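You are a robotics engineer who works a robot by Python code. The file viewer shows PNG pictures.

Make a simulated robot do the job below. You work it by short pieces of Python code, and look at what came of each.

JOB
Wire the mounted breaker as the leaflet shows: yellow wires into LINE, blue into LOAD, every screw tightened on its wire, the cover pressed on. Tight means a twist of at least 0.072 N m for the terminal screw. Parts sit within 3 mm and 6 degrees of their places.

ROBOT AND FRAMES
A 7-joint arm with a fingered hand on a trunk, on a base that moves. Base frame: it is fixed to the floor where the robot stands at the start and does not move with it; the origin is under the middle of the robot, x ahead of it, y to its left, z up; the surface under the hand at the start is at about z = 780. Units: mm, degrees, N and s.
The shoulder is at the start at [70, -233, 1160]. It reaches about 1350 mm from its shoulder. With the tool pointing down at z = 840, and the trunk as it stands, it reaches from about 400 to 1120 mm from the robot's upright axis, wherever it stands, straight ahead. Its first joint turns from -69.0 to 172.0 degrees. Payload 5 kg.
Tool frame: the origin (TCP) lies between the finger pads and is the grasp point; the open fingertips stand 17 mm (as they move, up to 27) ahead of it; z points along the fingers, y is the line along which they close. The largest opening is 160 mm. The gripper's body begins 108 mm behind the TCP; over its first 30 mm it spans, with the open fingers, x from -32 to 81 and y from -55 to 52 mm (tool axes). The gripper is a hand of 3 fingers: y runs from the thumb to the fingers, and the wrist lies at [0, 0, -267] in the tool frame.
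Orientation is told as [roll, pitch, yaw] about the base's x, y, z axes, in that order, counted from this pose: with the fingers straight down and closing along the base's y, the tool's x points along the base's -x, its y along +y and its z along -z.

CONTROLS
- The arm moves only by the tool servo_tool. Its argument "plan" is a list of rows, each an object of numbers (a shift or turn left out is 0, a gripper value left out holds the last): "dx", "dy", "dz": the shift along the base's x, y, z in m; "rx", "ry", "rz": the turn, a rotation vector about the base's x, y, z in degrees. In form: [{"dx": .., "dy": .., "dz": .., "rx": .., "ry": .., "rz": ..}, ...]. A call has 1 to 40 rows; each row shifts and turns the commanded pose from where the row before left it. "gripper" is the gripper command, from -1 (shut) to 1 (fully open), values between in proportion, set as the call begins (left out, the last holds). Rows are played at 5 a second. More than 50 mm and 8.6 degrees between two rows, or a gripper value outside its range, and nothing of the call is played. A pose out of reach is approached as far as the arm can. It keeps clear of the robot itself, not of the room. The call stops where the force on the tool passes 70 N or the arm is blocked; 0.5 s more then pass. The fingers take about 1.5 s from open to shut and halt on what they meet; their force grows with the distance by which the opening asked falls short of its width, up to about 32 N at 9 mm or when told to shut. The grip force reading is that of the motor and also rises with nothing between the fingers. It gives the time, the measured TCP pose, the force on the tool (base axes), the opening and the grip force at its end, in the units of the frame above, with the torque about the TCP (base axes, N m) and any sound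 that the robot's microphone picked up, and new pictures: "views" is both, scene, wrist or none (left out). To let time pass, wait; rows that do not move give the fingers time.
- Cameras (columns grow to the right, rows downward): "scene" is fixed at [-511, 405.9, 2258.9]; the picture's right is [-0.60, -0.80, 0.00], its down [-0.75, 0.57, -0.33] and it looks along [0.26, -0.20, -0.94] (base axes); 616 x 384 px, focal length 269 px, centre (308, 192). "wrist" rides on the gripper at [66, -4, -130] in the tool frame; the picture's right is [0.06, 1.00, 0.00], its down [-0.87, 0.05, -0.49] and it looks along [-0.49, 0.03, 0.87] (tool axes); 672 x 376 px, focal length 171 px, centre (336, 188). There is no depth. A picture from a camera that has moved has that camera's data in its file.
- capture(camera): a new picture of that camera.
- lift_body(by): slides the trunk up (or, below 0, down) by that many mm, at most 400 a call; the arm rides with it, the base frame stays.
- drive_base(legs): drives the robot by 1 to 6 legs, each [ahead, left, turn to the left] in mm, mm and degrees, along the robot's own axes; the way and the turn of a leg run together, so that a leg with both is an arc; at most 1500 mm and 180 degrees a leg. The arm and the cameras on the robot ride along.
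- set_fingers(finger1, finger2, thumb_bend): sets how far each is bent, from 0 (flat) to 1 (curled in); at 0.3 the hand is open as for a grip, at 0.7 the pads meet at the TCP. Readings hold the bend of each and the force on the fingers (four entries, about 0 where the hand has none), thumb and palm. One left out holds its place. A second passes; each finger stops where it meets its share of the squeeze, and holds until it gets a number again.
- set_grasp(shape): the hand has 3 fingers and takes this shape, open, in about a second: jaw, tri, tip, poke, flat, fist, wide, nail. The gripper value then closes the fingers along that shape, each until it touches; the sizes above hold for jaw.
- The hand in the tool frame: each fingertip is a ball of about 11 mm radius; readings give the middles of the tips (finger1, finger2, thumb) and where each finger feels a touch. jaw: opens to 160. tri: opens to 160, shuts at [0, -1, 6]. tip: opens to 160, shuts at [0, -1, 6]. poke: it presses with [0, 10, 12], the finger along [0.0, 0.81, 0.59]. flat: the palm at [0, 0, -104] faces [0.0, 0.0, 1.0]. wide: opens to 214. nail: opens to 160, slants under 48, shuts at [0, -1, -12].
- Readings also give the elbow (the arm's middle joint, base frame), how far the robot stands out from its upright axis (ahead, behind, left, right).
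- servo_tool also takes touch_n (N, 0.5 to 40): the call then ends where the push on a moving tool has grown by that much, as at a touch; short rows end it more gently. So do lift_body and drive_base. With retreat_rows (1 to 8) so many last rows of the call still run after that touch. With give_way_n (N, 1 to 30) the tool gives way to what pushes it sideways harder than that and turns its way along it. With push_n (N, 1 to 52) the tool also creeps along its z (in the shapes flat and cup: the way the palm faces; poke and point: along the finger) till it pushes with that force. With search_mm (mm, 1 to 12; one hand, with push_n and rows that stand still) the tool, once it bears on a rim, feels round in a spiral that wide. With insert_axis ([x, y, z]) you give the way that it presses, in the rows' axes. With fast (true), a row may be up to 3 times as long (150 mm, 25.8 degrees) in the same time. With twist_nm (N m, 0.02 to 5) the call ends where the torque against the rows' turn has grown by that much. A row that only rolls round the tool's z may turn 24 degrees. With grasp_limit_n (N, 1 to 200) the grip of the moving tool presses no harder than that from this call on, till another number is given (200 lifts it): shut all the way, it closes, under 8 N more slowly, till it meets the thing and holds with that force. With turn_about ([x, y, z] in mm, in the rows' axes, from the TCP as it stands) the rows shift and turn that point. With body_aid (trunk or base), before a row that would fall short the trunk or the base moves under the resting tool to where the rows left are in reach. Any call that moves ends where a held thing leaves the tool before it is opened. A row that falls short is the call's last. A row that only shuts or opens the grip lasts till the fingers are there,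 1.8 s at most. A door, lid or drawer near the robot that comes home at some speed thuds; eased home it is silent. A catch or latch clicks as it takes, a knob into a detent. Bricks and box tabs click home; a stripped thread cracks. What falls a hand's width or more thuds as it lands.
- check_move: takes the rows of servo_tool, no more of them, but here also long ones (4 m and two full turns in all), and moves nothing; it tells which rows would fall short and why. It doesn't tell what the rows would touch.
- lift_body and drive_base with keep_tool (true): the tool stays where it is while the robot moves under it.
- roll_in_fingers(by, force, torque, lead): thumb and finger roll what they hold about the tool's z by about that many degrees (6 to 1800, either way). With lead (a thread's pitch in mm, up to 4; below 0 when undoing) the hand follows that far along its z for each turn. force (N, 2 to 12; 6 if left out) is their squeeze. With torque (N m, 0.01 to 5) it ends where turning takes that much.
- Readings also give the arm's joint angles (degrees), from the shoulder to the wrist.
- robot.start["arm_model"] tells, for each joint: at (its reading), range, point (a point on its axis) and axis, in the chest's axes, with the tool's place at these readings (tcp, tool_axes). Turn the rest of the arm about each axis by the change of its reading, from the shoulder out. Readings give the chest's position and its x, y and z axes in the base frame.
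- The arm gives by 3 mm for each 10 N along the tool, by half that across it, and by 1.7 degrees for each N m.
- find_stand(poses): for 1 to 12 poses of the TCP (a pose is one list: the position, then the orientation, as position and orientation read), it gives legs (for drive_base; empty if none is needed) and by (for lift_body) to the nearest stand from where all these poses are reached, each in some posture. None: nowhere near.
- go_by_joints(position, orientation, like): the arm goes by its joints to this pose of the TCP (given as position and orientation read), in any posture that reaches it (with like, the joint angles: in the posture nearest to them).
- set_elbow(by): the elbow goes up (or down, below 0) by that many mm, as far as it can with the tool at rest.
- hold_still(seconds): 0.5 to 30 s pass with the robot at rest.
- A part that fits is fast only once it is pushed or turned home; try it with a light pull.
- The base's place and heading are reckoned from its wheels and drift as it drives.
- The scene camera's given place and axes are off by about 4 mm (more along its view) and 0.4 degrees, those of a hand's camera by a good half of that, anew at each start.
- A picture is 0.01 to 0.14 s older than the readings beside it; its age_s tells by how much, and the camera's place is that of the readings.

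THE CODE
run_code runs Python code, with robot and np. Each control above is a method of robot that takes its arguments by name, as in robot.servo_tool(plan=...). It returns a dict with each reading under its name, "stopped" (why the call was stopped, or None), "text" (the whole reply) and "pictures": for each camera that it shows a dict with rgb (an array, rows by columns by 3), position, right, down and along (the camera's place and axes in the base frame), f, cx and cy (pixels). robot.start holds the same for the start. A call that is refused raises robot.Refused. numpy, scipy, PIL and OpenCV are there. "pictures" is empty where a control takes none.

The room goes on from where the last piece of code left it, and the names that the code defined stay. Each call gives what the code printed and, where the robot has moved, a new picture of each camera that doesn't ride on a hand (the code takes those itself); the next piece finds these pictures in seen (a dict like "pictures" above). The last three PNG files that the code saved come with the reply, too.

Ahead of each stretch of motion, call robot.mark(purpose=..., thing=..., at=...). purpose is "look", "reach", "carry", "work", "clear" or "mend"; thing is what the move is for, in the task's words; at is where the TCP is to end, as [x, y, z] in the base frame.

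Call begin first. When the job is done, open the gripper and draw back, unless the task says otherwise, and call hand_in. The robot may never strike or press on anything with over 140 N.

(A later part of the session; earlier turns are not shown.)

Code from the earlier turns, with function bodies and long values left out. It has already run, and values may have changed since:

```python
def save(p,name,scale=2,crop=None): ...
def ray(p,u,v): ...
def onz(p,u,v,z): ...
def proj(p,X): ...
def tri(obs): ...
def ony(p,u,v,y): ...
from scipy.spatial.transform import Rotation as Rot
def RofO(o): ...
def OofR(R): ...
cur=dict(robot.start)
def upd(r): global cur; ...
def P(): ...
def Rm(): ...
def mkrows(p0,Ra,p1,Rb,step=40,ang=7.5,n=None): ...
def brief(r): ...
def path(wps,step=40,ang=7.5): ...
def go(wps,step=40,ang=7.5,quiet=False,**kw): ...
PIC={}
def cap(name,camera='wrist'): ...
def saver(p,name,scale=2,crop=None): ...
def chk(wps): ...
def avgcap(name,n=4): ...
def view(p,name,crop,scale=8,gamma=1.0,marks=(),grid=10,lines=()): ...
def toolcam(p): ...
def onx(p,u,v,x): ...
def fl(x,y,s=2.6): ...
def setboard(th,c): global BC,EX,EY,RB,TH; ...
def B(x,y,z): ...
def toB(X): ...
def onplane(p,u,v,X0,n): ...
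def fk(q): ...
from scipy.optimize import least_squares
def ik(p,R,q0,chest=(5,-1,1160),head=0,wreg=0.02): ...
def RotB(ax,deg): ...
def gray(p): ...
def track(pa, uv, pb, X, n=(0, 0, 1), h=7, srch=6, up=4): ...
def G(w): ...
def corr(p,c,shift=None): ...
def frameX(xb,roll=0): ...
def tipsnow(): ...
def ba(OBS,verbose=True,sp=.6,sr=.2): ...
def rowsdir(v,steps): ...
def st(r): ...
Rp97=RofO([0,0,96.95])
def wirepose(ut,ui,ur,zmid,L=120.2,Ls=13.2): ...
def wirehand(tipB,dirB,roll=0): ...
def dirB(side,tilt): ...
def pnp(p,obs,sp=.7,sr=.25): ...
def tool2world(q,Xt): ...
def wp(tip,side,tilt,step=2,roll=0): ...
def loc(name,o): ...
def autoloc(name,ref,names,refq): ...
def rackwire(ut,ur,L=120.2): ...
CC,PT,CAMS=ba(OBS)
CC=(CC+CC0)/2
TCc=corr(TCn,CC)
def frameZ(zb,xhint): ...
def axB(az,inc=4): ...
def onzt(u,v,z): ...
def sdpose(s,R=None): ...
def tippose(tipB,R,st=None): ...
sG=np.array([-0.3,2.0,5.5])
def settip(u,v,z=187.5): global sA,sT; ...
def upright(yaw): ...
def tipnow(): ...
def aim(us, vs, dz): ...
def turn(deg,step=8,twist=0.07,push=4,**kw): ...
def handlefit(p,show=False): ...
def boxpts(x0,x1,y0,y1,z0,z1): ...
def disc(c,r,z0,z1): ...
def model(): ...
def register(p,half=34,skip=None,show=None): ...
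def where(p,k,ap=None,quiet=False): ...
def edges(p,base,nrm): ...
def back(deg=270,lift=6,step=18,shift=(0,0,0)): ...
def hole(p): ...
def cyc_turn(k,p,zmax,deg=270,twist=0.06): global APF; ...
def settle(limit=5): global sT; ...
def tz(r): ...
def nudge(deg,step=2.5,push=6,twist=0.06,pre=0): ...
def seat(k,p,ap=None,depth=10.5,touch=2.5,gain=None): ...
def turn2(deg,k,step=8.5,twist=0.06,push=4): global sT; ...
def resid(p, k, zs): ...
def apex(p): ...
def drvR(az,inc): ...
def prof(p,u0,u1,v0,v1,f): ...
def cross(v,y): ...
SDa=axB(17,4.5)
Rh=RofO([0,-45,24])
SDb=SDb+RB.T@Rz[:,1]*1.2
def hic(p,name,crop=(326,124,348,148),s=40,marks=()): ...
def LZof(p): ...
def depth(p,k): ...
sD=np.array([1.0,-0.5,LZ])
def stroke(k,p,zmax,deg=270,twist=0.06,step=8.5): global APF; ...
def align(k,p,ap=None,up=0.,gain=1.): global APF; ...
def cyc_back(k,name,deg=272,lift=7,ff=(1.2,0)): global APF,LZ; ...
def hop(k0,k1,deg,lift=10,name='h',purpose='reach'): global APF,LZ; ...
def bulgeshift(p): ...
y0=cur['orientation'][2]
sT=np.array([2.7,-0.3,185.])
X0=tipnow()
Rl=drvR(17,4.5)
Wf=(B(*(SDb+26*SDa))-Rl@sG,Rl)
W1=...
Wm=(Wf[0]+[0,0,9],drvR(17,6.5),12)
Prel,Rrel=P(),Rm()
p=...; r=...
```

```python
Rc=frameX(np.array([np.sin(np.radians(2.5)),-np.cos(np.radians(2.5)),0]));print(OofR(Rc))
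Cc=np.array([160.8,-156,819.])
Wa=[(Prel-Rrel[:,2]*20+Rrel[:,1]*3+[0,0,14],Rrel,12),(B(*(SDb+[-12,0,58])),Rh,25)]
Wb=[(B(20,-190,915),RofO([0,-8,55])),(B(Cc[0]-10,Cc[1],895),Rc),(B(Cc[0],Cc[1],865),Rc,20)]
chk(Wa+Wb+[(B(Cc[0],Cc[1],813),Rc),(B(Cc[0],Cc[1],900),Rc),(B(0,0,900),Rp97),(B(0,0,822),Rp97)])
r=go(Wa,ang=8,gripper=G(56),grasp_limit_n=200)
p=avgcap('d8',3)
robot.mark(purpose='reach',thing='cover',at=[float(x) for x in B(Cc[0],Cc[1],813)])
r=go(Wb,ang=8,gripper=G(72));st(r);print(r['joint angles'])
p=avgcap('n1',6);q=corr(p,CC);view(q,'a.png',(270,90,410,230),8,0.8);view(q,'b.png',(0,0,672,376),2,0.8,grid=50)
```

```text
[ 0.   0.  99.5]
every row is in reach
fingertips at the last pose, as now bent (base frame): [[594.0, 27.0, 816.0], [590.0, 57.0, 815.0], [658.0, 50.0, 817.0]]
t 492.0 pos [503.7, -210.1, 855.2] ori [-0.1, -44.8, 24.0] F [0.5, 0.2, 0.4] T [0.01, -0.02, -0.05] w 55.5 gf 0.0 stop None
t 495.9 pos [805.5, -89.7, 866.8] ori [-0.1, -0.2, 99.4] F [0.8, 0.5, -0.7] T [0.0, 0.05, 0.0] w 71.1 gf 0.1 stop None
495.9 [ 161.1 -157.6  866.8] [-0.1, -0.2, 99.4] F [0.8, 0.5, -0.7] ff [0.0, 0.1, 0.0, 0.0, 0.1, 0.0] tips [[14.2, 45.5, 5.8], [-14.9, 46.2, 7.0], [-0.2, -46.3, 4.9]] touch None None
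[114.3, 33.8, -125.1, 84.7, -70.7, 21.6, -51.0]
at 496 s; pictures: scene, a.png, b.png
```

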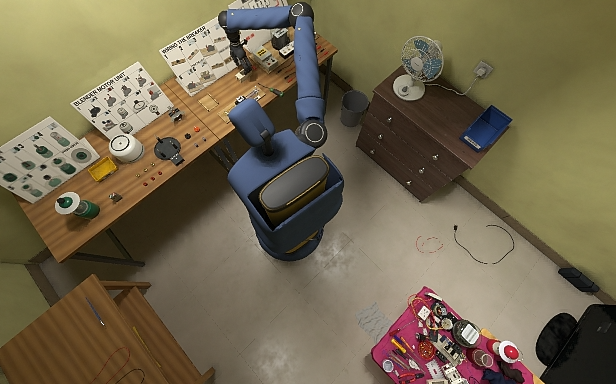

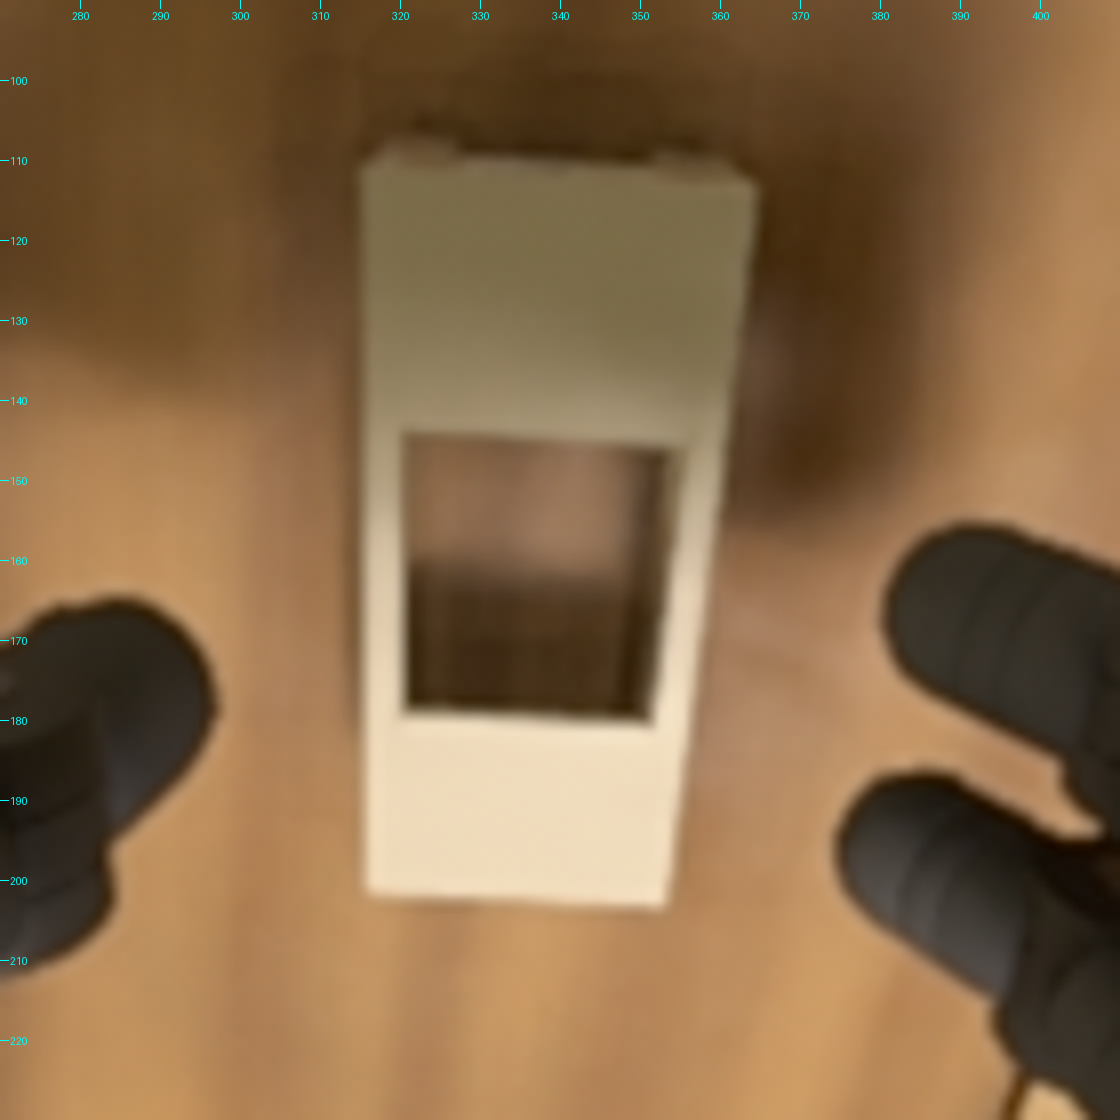

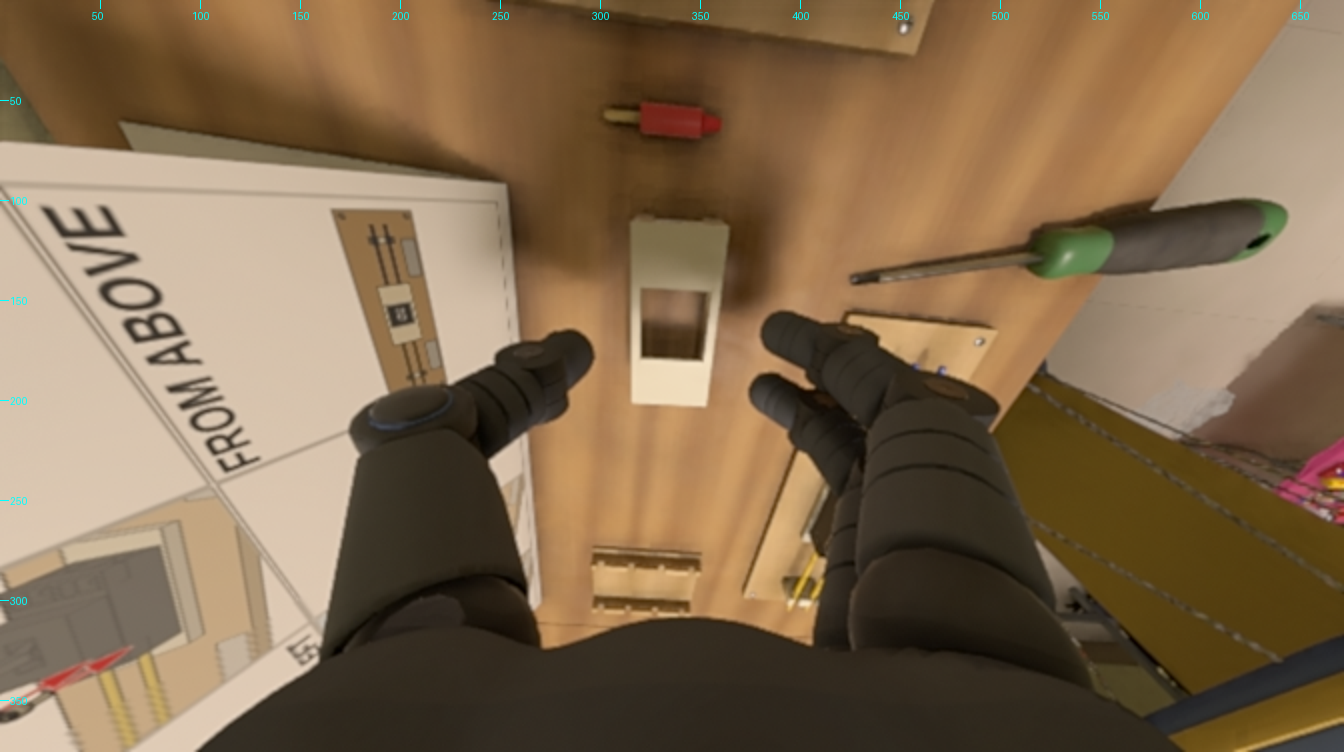

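```python
q=corr(PIC['n1'],CC)
cv=[(315,110.6),(364.8,112.6),(353.3,203.4),(315.8,201.6)];wv=[(320.2,143.8),(355.6,145.7),(351.5,180.5),(320.4,179)]
for z in (815,819):
    A=np.array([toB(onz(q,*u,z)) for u in cv]);Wn=np.array([toB(onz(q,*u,z)) for u in wv]);print(A,Wn,A.mean(0),Wn.mean(0),[np.linalg.norm(A[i]-A[(i+1)%4]).round(1) for i in range(4)],[np.linalg.norm(Wn[i]-Wn[(i+1)%4]).round(1) for i in range(4)])
q4=pnp(PIC['d4'],[(PT['bsNR'],np.array([335,137.1])),(PT['bsFR'],np.array([337.8,179.7]))])
view(q4,'a.png',(305,200,375,250),15,0.8)
view(corr(PIC['d5'],CC),'b.png',(300,125,370,160),15,0.7)
```

```text
[[ 187.2 -207.5  815. ]
 [ 138.6 -210.9  815. ]
 [ 133.1 -103.2  815. ]
 [ 181.3 -100.9  815. ]] [[ 180.2 -175.6  815. ]
 [ 142.2 -177.6  815. ]
 [ 140.3 -135.7  815. ]
 [ 177.4 -133.8  815. ]] [ 160.  -155.6  815. ] [ 160.  -155.7  815. ] [np.float64(48.7), np.float64(107.8), np.float64(48.3), np.float64(106.8)] [np.float64(38.0), np.float64(42.0), np.float64(37.1), np.float64(42.0)]
[[ 186.8 -207.9  819. ]
 [ 139.2 -211.2  819. ]
 [ 133.8 -105.9  819. ]
 [ 181.  -103.6  819. ]] [[ 179.9 -176.7  819. ]
 [ 142.8 -178.7  819. ]
 [ 140.9 -137.7  819. ]
 [ 177.2 -135.8  819. ]] [ 160.2 -157.2  819. ] [ 160.2 -157.2  819. ] [np.float64(47.7), np.float64(105.5), np.float64(47.2), np.float64(104.5)] [np.float64(37.2), np.float64(41.0), np.float64(36.3), np.float64(41.0)]
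shift [ 0.19 -0.05  0.08 -0.03 -0.15 -0.04] res [ 0.06  0.09 -0.11  0.01]
at 496 s; pictures: a.png, b.png
```

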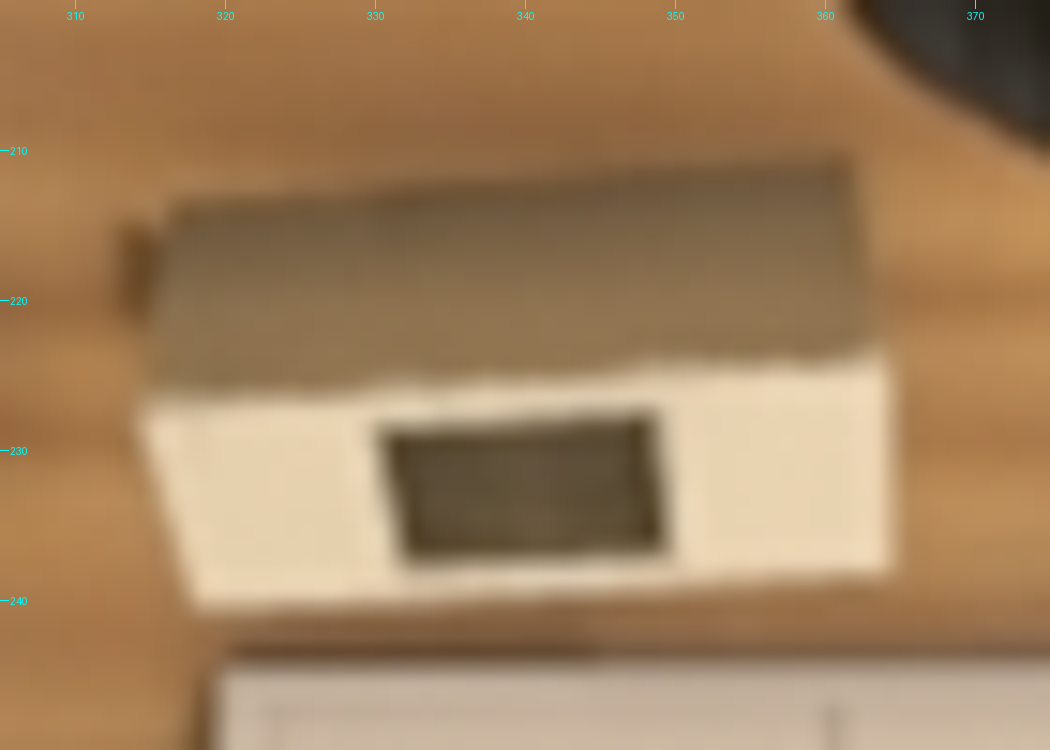

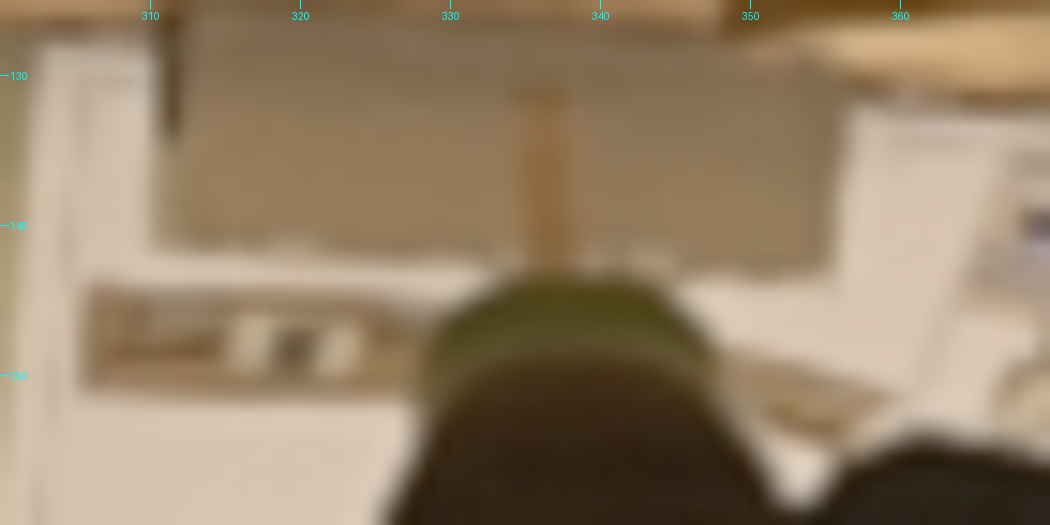

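```python
def covpt(x,sx,sy,z=None,win=False):
    cx,cy,ya,zt,W,L,w,l=x[:8];a=np.radians(ya);u=np.array([np.cos(a),np.sin(a)]);v=np.array([-np.sin(a),np.cos(a)])
    c=np.array([cx,cy])+u*sx*(w if win else W)/2+v*sy*(l if win else L)/2;return B(c[0],c[1],zt if z is None else z)
SG=[(1,-1),(-1,-1),(-1,1),(1,1)]
o4=[((-1,-1,None,False),(314.2,226.7)),((-1,1,None,False),(364.3,223.8)),((1,1,None,False),(364.6,238.1)),((1,-1,None,False),(318,240.6)),((-1,-1,780,False),(316.3,213.4)),((-1,1,780,False),(361.7,210.6))]
o1=[((*s,None,False),u) for s,u in zip(SG,cv)]+[((*s,None,True),u) for s,u in zip(SG,wv)]
def f(x):
    qa=corr(PIC['n1'],CC,x[8:14]);qb=corr(PIC['d4'],CC,x[14:20])
    return np.r_[np.ravel([(proj(qa,covpt(x,*k))-u)/.3 for k,u in o1]),np.ravel([(proj(qb,covpt(x,*k))-u)/.3 for k,u in o4]),(proj(qb,PT['bsNR'])-[335,137.1])/.3,(proj(qb,PT['bsFR'])-[337.8,179.7])/.3,x[8:20]/np.tile([.7,.7,.7,.25,.25,.25],2)]
s=least_squares(f,np.r_[160,-156,3,818,47,105,37,41,np.zeros(12)]);cx_=s.x
with np.printoptions(precision=2): print(s.x[:8],s.x[8:],s.fun*.3)
```

```text
[ 161.16 -157.11    2.95  818.73   47.63  104.66   36.76   41.04] [ 0.3   0.2  -0.3   0.   -0.13 -0.16  0.36  0.08  0.25 -0.1  -0.09  0.  ] [-0.05 -0.34 -0.13  0.48  0.23 -0.17 -0.13 -0.06  0.22  0.03 -0.14 -0.03  0.18  0.02 -0.23  0.02 -0.12  0.51 -0.02  0.28 -0.18 -0.37  0.08 -0.26 -0.35  0.02  0.52 -0.36  0.13  0.14 -0.08  0.08  0.13
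  0.09 -0.13  0.   -0.16 -0.19  0.15  0.03  0.11 -0.12 -0.11  0.  ]
at 496 s; pictures: none, as the robot has not moved
```

```python
qa=corr(PIC['n1'],CC,cx_[8:14])
offc=P()-tool2world(qa,[0,0,0]);print(offc)
Rc=frameX(np.array([np.sin(np.radians(2.95)),-np.cos(np.radians(2.95)),0]))
Pg=B(cx_[0],cx_[1],812.5)+offc
r=go([(Pg+[0,0,22],Rc,16),(Pg,Rc,9)],touch_n=5,gripper=G(64));st(r)
p=avgcap('n2',6);q=corr(p,CC);view(q,'a.png',(270,90,410,260),7,0.8,marks=[covpt(cx_,*s_)+offc for s_ in SG])
```

```text
[0.9 0.4 0.9]
t 498.5 pos [806.1, -87.4, 812.5] ori [0.1, -0.3, 99.9] F [-0.7, -0.5, 0.4] T [-0.02, 0.03, -0.03] w 64.8 gf 0.1 stop None
498.5 [ 162.  -155.4  812.5] [0.1, -0.3, 99.9] F [-0.7, -0.5, 0.4] ff [0.0, 0.0, 0.0, 0.0, 0.0, 0.1] tips [[14.1, 43.1, 6.4], [-15.0, 42.8, 6.3], [-0.1, -43.5, 3.6]] touch None None
at 498 s; pictures: scene, a.png
```

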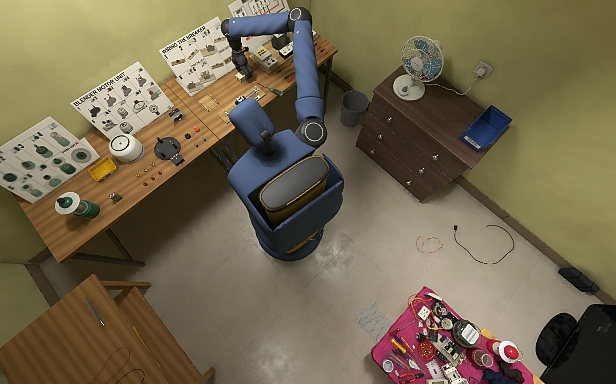

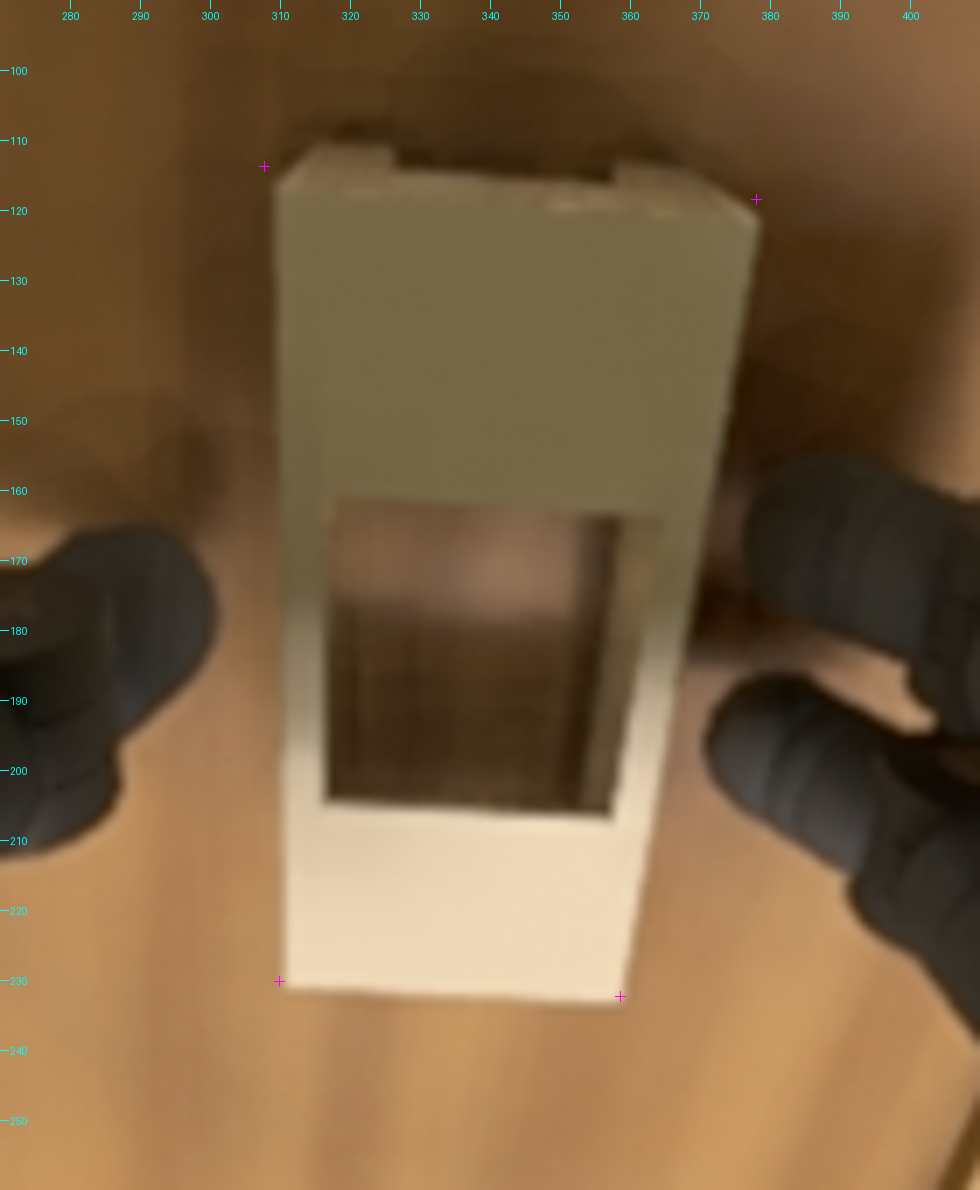

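```python
r=upd(robot.servo_tool(plan=[{}],gripper=G(38),grasp_limit_n=15));st(r);print(r['grip_width'],r['gripper_force'])
p=avgcap('n3',6)
robot.mark(purpose='carry',thing='cover',at=[float(x) for x in B(0,0,823)])
r=go([(P()+[0,0,15],None,8),(B(150,-140,870),None,25),(B(60,-40,905),Rp97),(B(0,0,903),Rp97,25),(B(0,0,893),Rp97,10)]);st(r);print(r['grip_width'],r['gripper_force'])
p=avgcap('n4',8);q=corr(p,CC);view(q,'a.png',(285,95,395,250),8,0.7);view(PIC['n3'],'b.png',(285,95,395,250),6,0.7)
```

```text
499.6 [ 162.  -155.8  812.2] [0.1, -0.3, 99.9] F [-0.05, -0.04, 0.21] ff [6.2, 6.3, 0.1, 0.0, 12.6, 0.0] tips [[16.0, 31.5, 5.9], [-14.9, 32.0, 6.6], [0.8, -32.1, 4.6]] touch [[15.3, 23.6, 6.0], [-15.2, 23.8, 5.8], [0.2, -22.7, 3.9]] None
43.5 14.9
t 502.3 pos [625.1, 47.0, 893.2] ori [-0.1, 0.3, 97.0] F [-0.1, 0.6, -0.4] T [0.0, -0.01, 0.0] w 43.4 gf 14.9 stop None
502.3 [ -1.4  -0.1 893.2] [-0.1, 0.3, 97.0] F [-0.1, 0.6, -0.4] ff [6.5, 6.6, 0.0, 0.0, 13.0, 0.1] tips [[16.0, 31.5, 5.9], [-14.9, 32.0, 6.6], [0.8, -32.1, 4.6]] touch [[14.4, 23.5, 5.6], [-14.9, 24.2, 6.2], [-0.1, -23.0, 4.1]] None
43.4 14.9
at 502 s; pictures: scene, a.png, b.png
```

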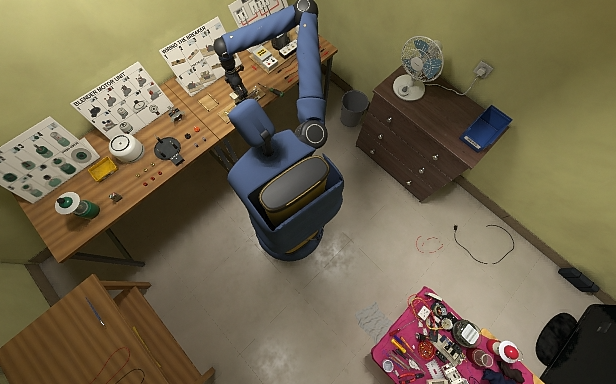

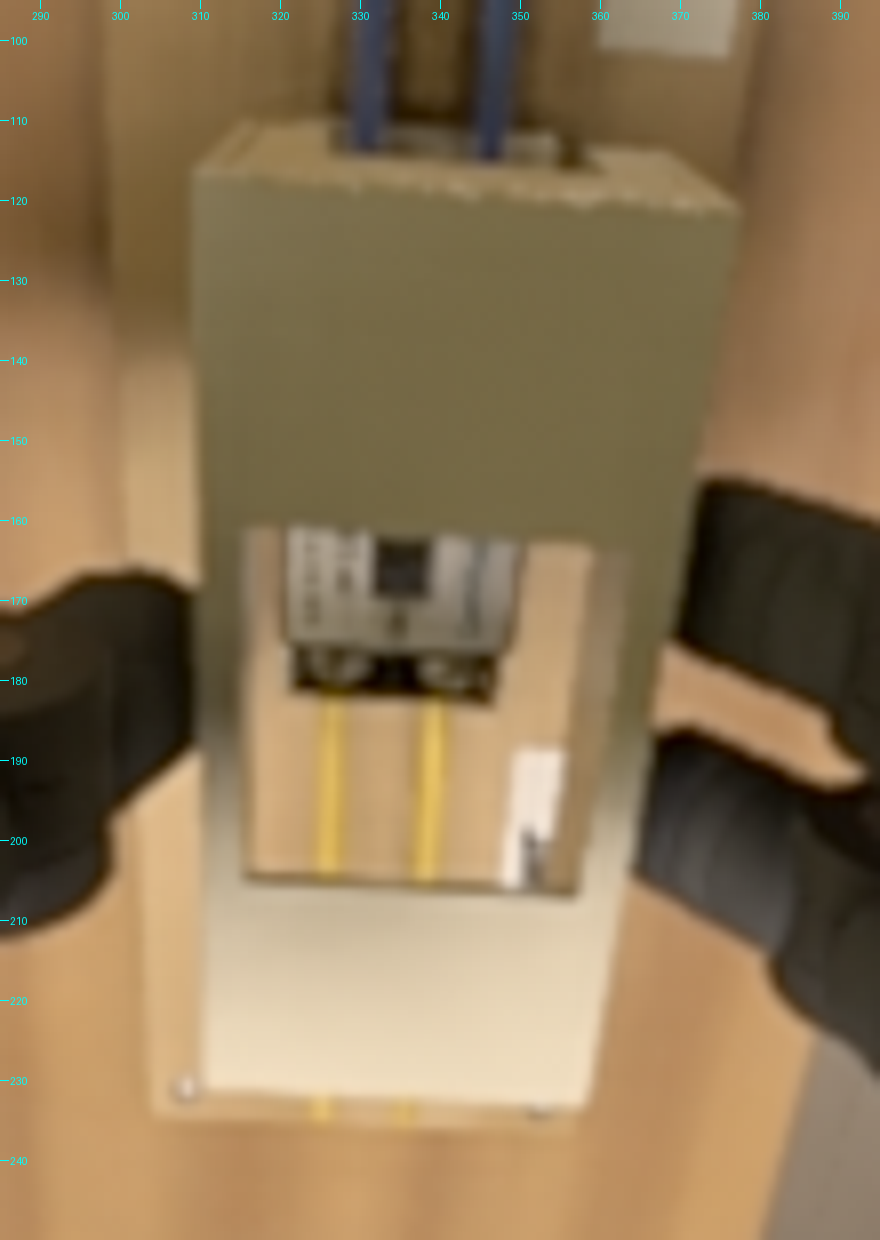

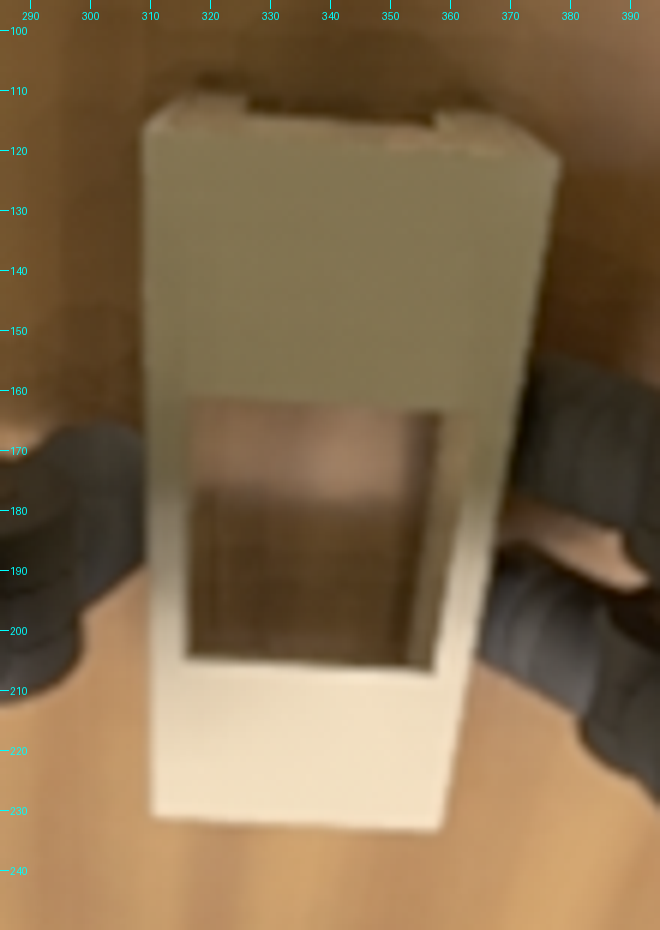

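```python
DIM=cx_[4:8].copy();HC=38.7
def cpt(sx,sy,z=0,win=False): return np.array([sx*(DIM[2] if win else DIM[0])/2,sy*(DIM[3] if win else DIM[1])/2,z])
R0t=PIC['n3']['R'].T@RB@RotB([0,0,1],2.95)   # cover axes in the tool frame when it stood on the bench
def coverfit(o,sr=0.3):
    def f(x):
        R=Rot.from_rotvec(np.radians(x[3:])).as_matrix()@R0t
        return np.r_[np.ravel([(proj(TCc,x[:3]+R@k)-u)/.3 for k,u in o]),x[3:5]/sr,x[5]/2]
    s=least_squares(f,[0,0,-6,0,0,0.]);
    with np.printoptions(precision=2): print(s.x,s.fun*.3)
    return s.x[:3],Rot.from_rotvec(np.radians(s.x[3:])).as_matrix()@R0t
oc=[(cpt(*s_),np.array(u)) for s_,u in zip(SG,[(309,116.3),(377.7,121.3),(358.6,233.4),(310.3,231.0)])]+[(cpt(*s_,0,True),np.array(u)) for s_,u in zip(SG,[(315.6,160.6),(364.3,163.3),(357.4,206.9),(315.5,205.1)])]+[(cpt(1,-1,-HC),np.array((315,110.2))),(cpt(-1,-1,-HC),np.array((369,113.5)))]
ct,cR=coverfit(oc)
q=corr(PIC['n4'],CC)
view(q,'a.png',(270,0,420,125),8,0.7,marks=[PT[k] for k in ['bsFR','bsNR','labR1','labR3','sadRm']]+[B(49.5,-165,790),B(-49.5,-165,790)])
view(q,'b.png',(295,155,375,245),13,0.7,marks=[PT[k] for k in ['bsFL','bsNL','labLINE1','lab3']]+[B(17.5,20,839),B(-17.5,20,839),B(17.5,36.8,822.4),B(-17.5,36.8,822.4),B(49.5,165,790)])
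```

```text
[ 0.1  -0.08 -6.22 -0.19  0.13  0.07] [-0.48 -0.31  0.61 -0.57 -0.01 -0.09 -0.09  0.03  0.66  0.37 -0.56  0.51 -0.26 -0.07  0.46 -0.41 -0.25  0.11 -0.12  0.55 -0.19  0.13  0.01]
at 502 s; pictures: a.png, b.png
```

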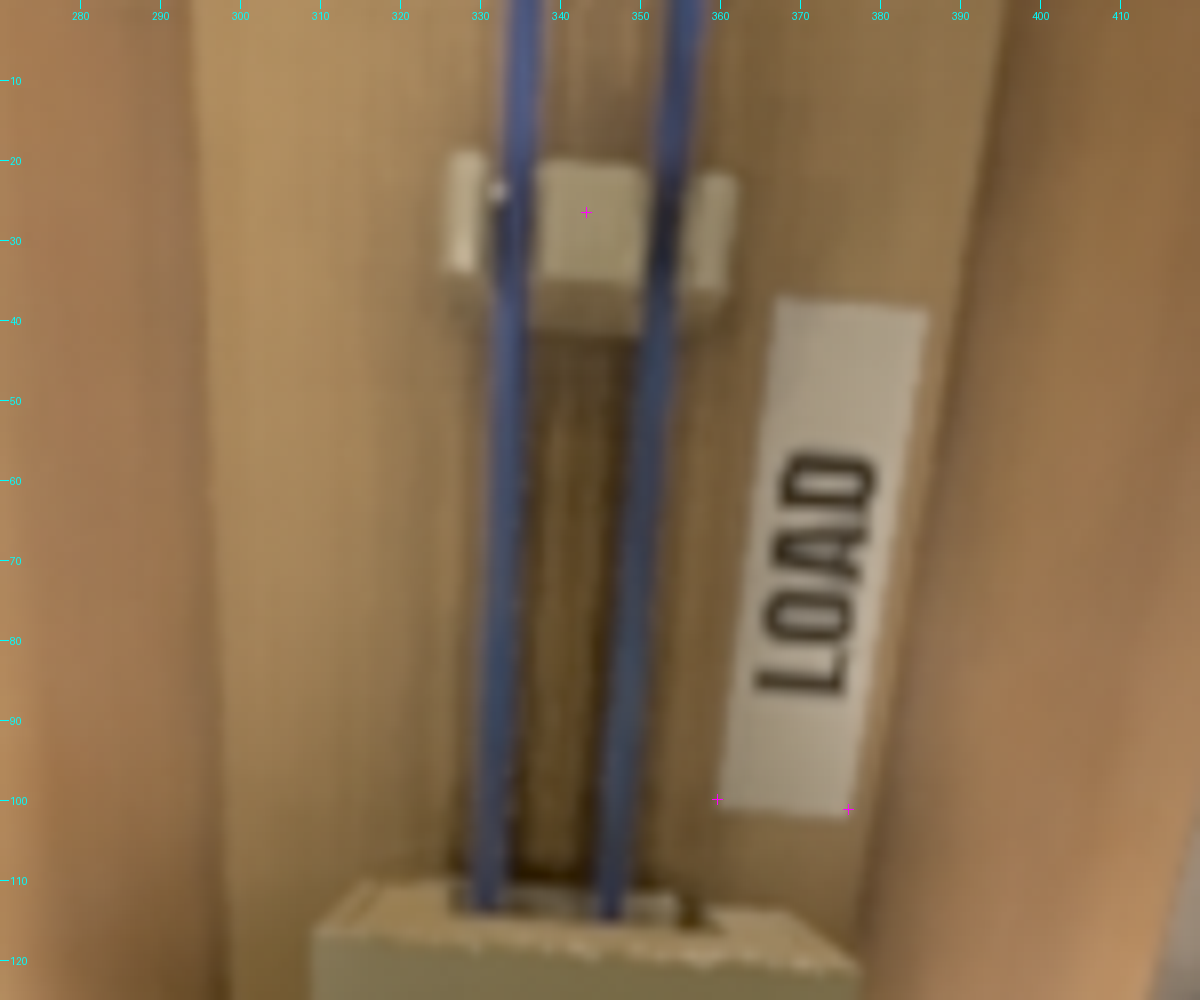

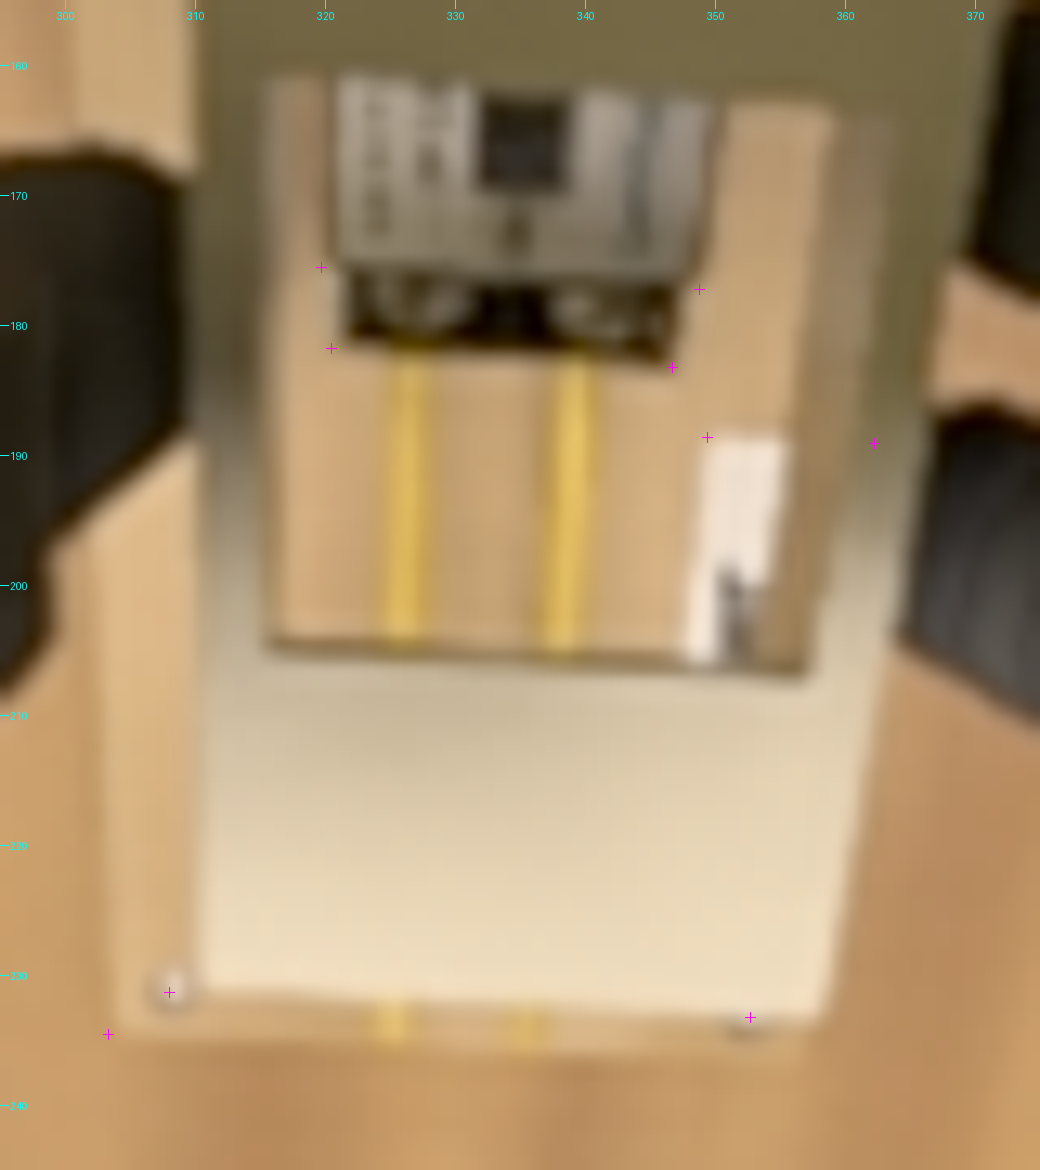

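```python
PT['labR2']=B(-26,-122,790.7);PT['labR4']=B(-46.3,-122,790.5);PT['shFL']=B(17.5,36.8,822.4);PT['shNL']=B(-17.5,36.8,822.4);PT['blkFL']=B(17.5,20,839);PT['blkNL']=B(-17.5,20,839);PT['sadR0']=B(0,-121.8,813.5)
on=[('labR1',(359.8,101.2)),('labR3',(376.1,102.3)),('labR2',(367,37.1)),('labR4',(386,38.7)),('sadR0',(343.7,27.6)),('labLINE1',(349.4,188.5)),('bsFL',(308.3,231)),('shFL',(321,181.7)),('shNL',(346.8,183.2)),('blkFL',(320.3,175.6)),('blkNL',(348.4,177.2))]
qn4=pnp(PIC['n4'],[(PT[k],np.array(u)) for k,u in on])
def coverpose(q,ct,cR):
    c=tool2world(q,ct);A=np.column_stack([tool2world(q,ct+cR[:,i])-c for i in range(3)]);rv=np.degrees(Rot.from_matrix(RB.T@A).as_rotvec())
    with np.printoptions(precision=2): print('cover top centre',toB(c),'bottom centre',toB(c-A[:,2]*HC),'rot',rv)
    return c,A
c,A=coverpose(qn4,ct,cR)
def covergo(c,A,ztop,steps,gain=1.,rgain=1.,**kw):
    # rows that first square the cover over the breaker, then sink it
    rv=-rgain*np.degrees(Rot.from_matrix(A@RB.T).as_rotvec());e=gain*(B(0,0,0)-c);e[2]=0;dz=ztop-c[2]
    rows=[]
    for i,s_ in enumerate(steps):
        k=1. if i==0 else 0.
        rows.append(dict(dx=float(e[0]*k/1000),dy=float(e[1]*k/1000),dz=float(dz*s_/1000),rx=float(rv[0]*k),ry=float(rv[1]*k),rz=float(rv[2]*k)))
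    r=upd(robot.servo_tool(plan=rows,turn_about=[float(x) for x in Rm()@ct],**kw));st(r);print(r['torque']);return r
robot.mark(purpose='work',thing='cover',at=[float(x) for x in B(0,0,822.5)])
r=covergo(c,A,851,[.05]+[.95/9]*9+[0],touch_n=3)
p=avgcap('n5',8);q=corr(p,CC);view(q,'a.png',(285,40,395,250),6,0.7,marks=[PT[k] for k,_ in on]);view(q,'b.png',(305,150,375,215),16,0.7,marks=[PT[k] for k,_ in on])
```

```text
shift [ 0.22 -0.37  1.14 -0.03 -0.05  0.07] res [-0.02 -0.69  0.01 -0.62  0.17 -0.07  0.07 -0.04 -0.15  0.36  0.11  0.14 -0.11  0.18 -0.25  0.1   0.    0.07 -0.34  0.01  0.47  0.06]
cover top centre [ -2.34  -0.81 901.15] bottom centre [ -2.37  -1.31 862.46] rot [-0.73  0.03 -0.  ]
504.8 [  0.8   1.2 843.5] [0.1, -0.4, 97.0] F [-0.2, 0.1, -0.6] ff [6.5, 6.6, 0.0, 0.0, 13.2, 0.0] tips [[16.0, 31.5, 5.9], [-14.9, 32.0, 6.6], [0.8, -32.1, 4.6]] touch [[15.0, 24.1, 6.1], [-15.5, 24.0, 6.6], [0.0, -23.1, 4.1]] None
[-0.02, -0.01, 0.01]
at 505 s; pictures: scene, a.png, b.png
```

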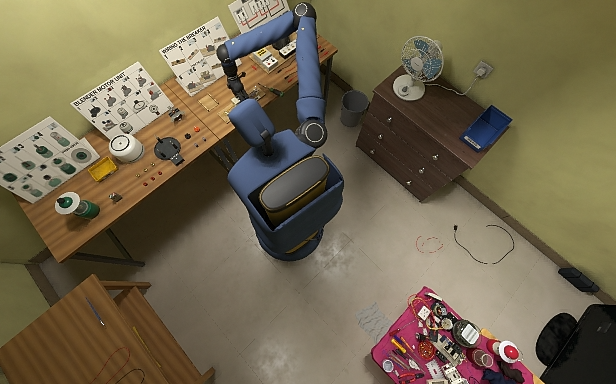

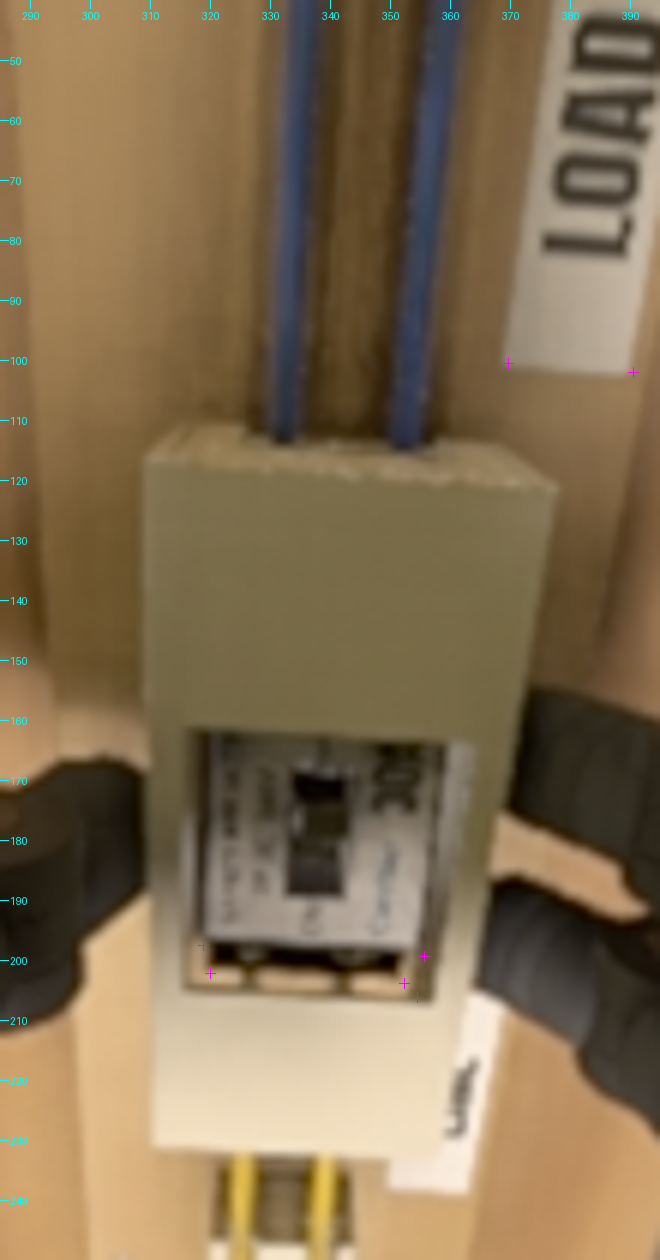

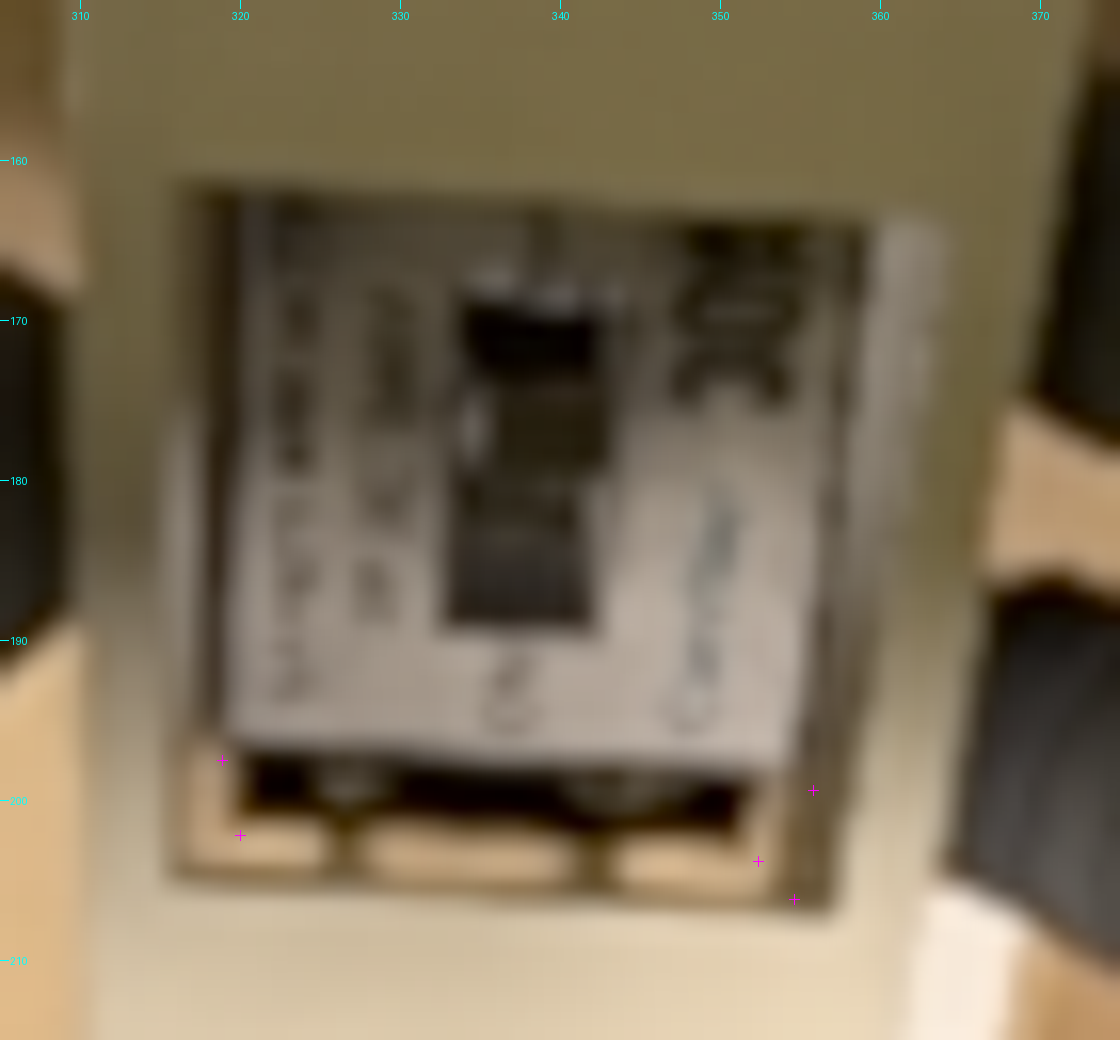

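```python
PT['stFL']=B(16.85,19.2,839);PT['stNL']=B(-16.85,19.2,839)
on5=[('labR1',(369.3,101)),('labR3',(390,102.5)),('stFL',(319.1,196.7)),('stNL',(354.3,198.3)),('shFL',(319.7,201.0)),('shNL',(351.2,202.6)),('labLINE2',(349.6,238.1)),('lab4',(362.8,238.8))]
qn5=pnp(PIC['n5'],[(PT[k],np.array(u)) for k,u in on5]);c,A=coverpose(qn5,ct,cR)
def wlines(q,z): 
    C=[B(sx*17.5,sy*20,z) for sx,sy in SG];return [(C[i],C[(i+1)%4]) for i in range(4)]
view(qn5,'b.png',(305,150,375,215),16,0.7,lines=wlines(qn5,839)+[(tool2world(qn5,ct+cR@cpt(*SG[i],0,True)),tool2world(qn5,ct+cR@cpt(*SG[(i+1)%4],0,True))) for i in range(4)])
```

```text
shift [-0.16 -0.53  1.03  0.13  0.01  0.22] res [-0.1  -0.17 -0.09 -0.14  0.02 -0.47  0.21 -0.14 -0.16  0.63  0.52  0.75 -0.29  0.45  0.07 -0.13]
cover top centre [  0.27  -0.16 851.24] bottom centre [  0.18  -0.07 812.54] rot [0.14 0.13 0.13]
at 505 s; pictures: b.png
```

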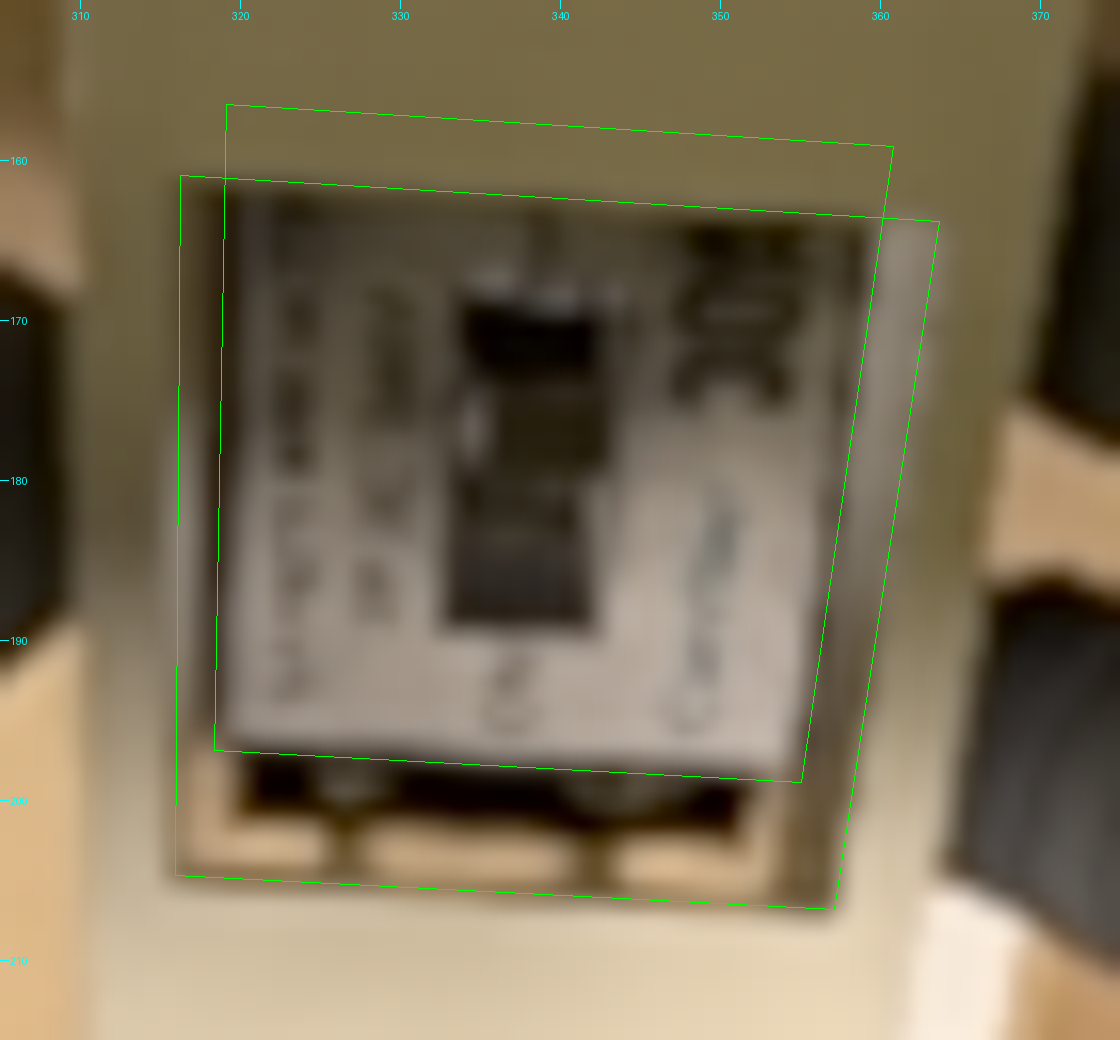

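```python
r=covergo(c,A,826,[2/25.2]*12+[1.2/25.2,0],gain=0.7,rgain=0.5,touch_n=4);print(r['text'][-300:])
p=avgcap('n6',8);q=corr(p,CC);view(q,'a.png',(275,40,405,270),5,0.7,marks=[PT[k] for k,_ in on5]);view(q,'b.png',(305,150,375,215),16,0.7,marks=[PT[k] for k,_ in on5])
```

```text
506.9 [  0.6   0.8 832.3] [0.1, -0.5, 97.0] F [-0.1, 0.3, 1.7] ff [6.5, 7.5, 0.1, 0.0, 14.0, 0.0] tips [[16.0, 31.5, 5.9], [-14.9, 32.0, 6.6], [0.8, -32.1, 4.6]] touch [[14.8, 23.5, 5.8], [-15.4, 23.6, 6.2], [-0.4, -23.1, 4.0]] stopped in row 8: the force on the tool changed by as much as was asked; the commanded pose now lies on the row's line, as far along as the tool got
[0.02, -0.04, 0.01]
790.0, 280.0, 280.0, 627.0]
chest position: [-73.2, 211.3, 1161.3]
chest axes: [[1.0, -0.0009, -0.0044], [0.0009, 1.0, 0.0036], [0.0044, -0.0036, 1.0]]
stopped in row 8: the force on the tool changed by as much as was asked; the commanded pose now lies on the row's line, as far along as the tool got
at 507 s; pictures: scene, a.png, b.png
```

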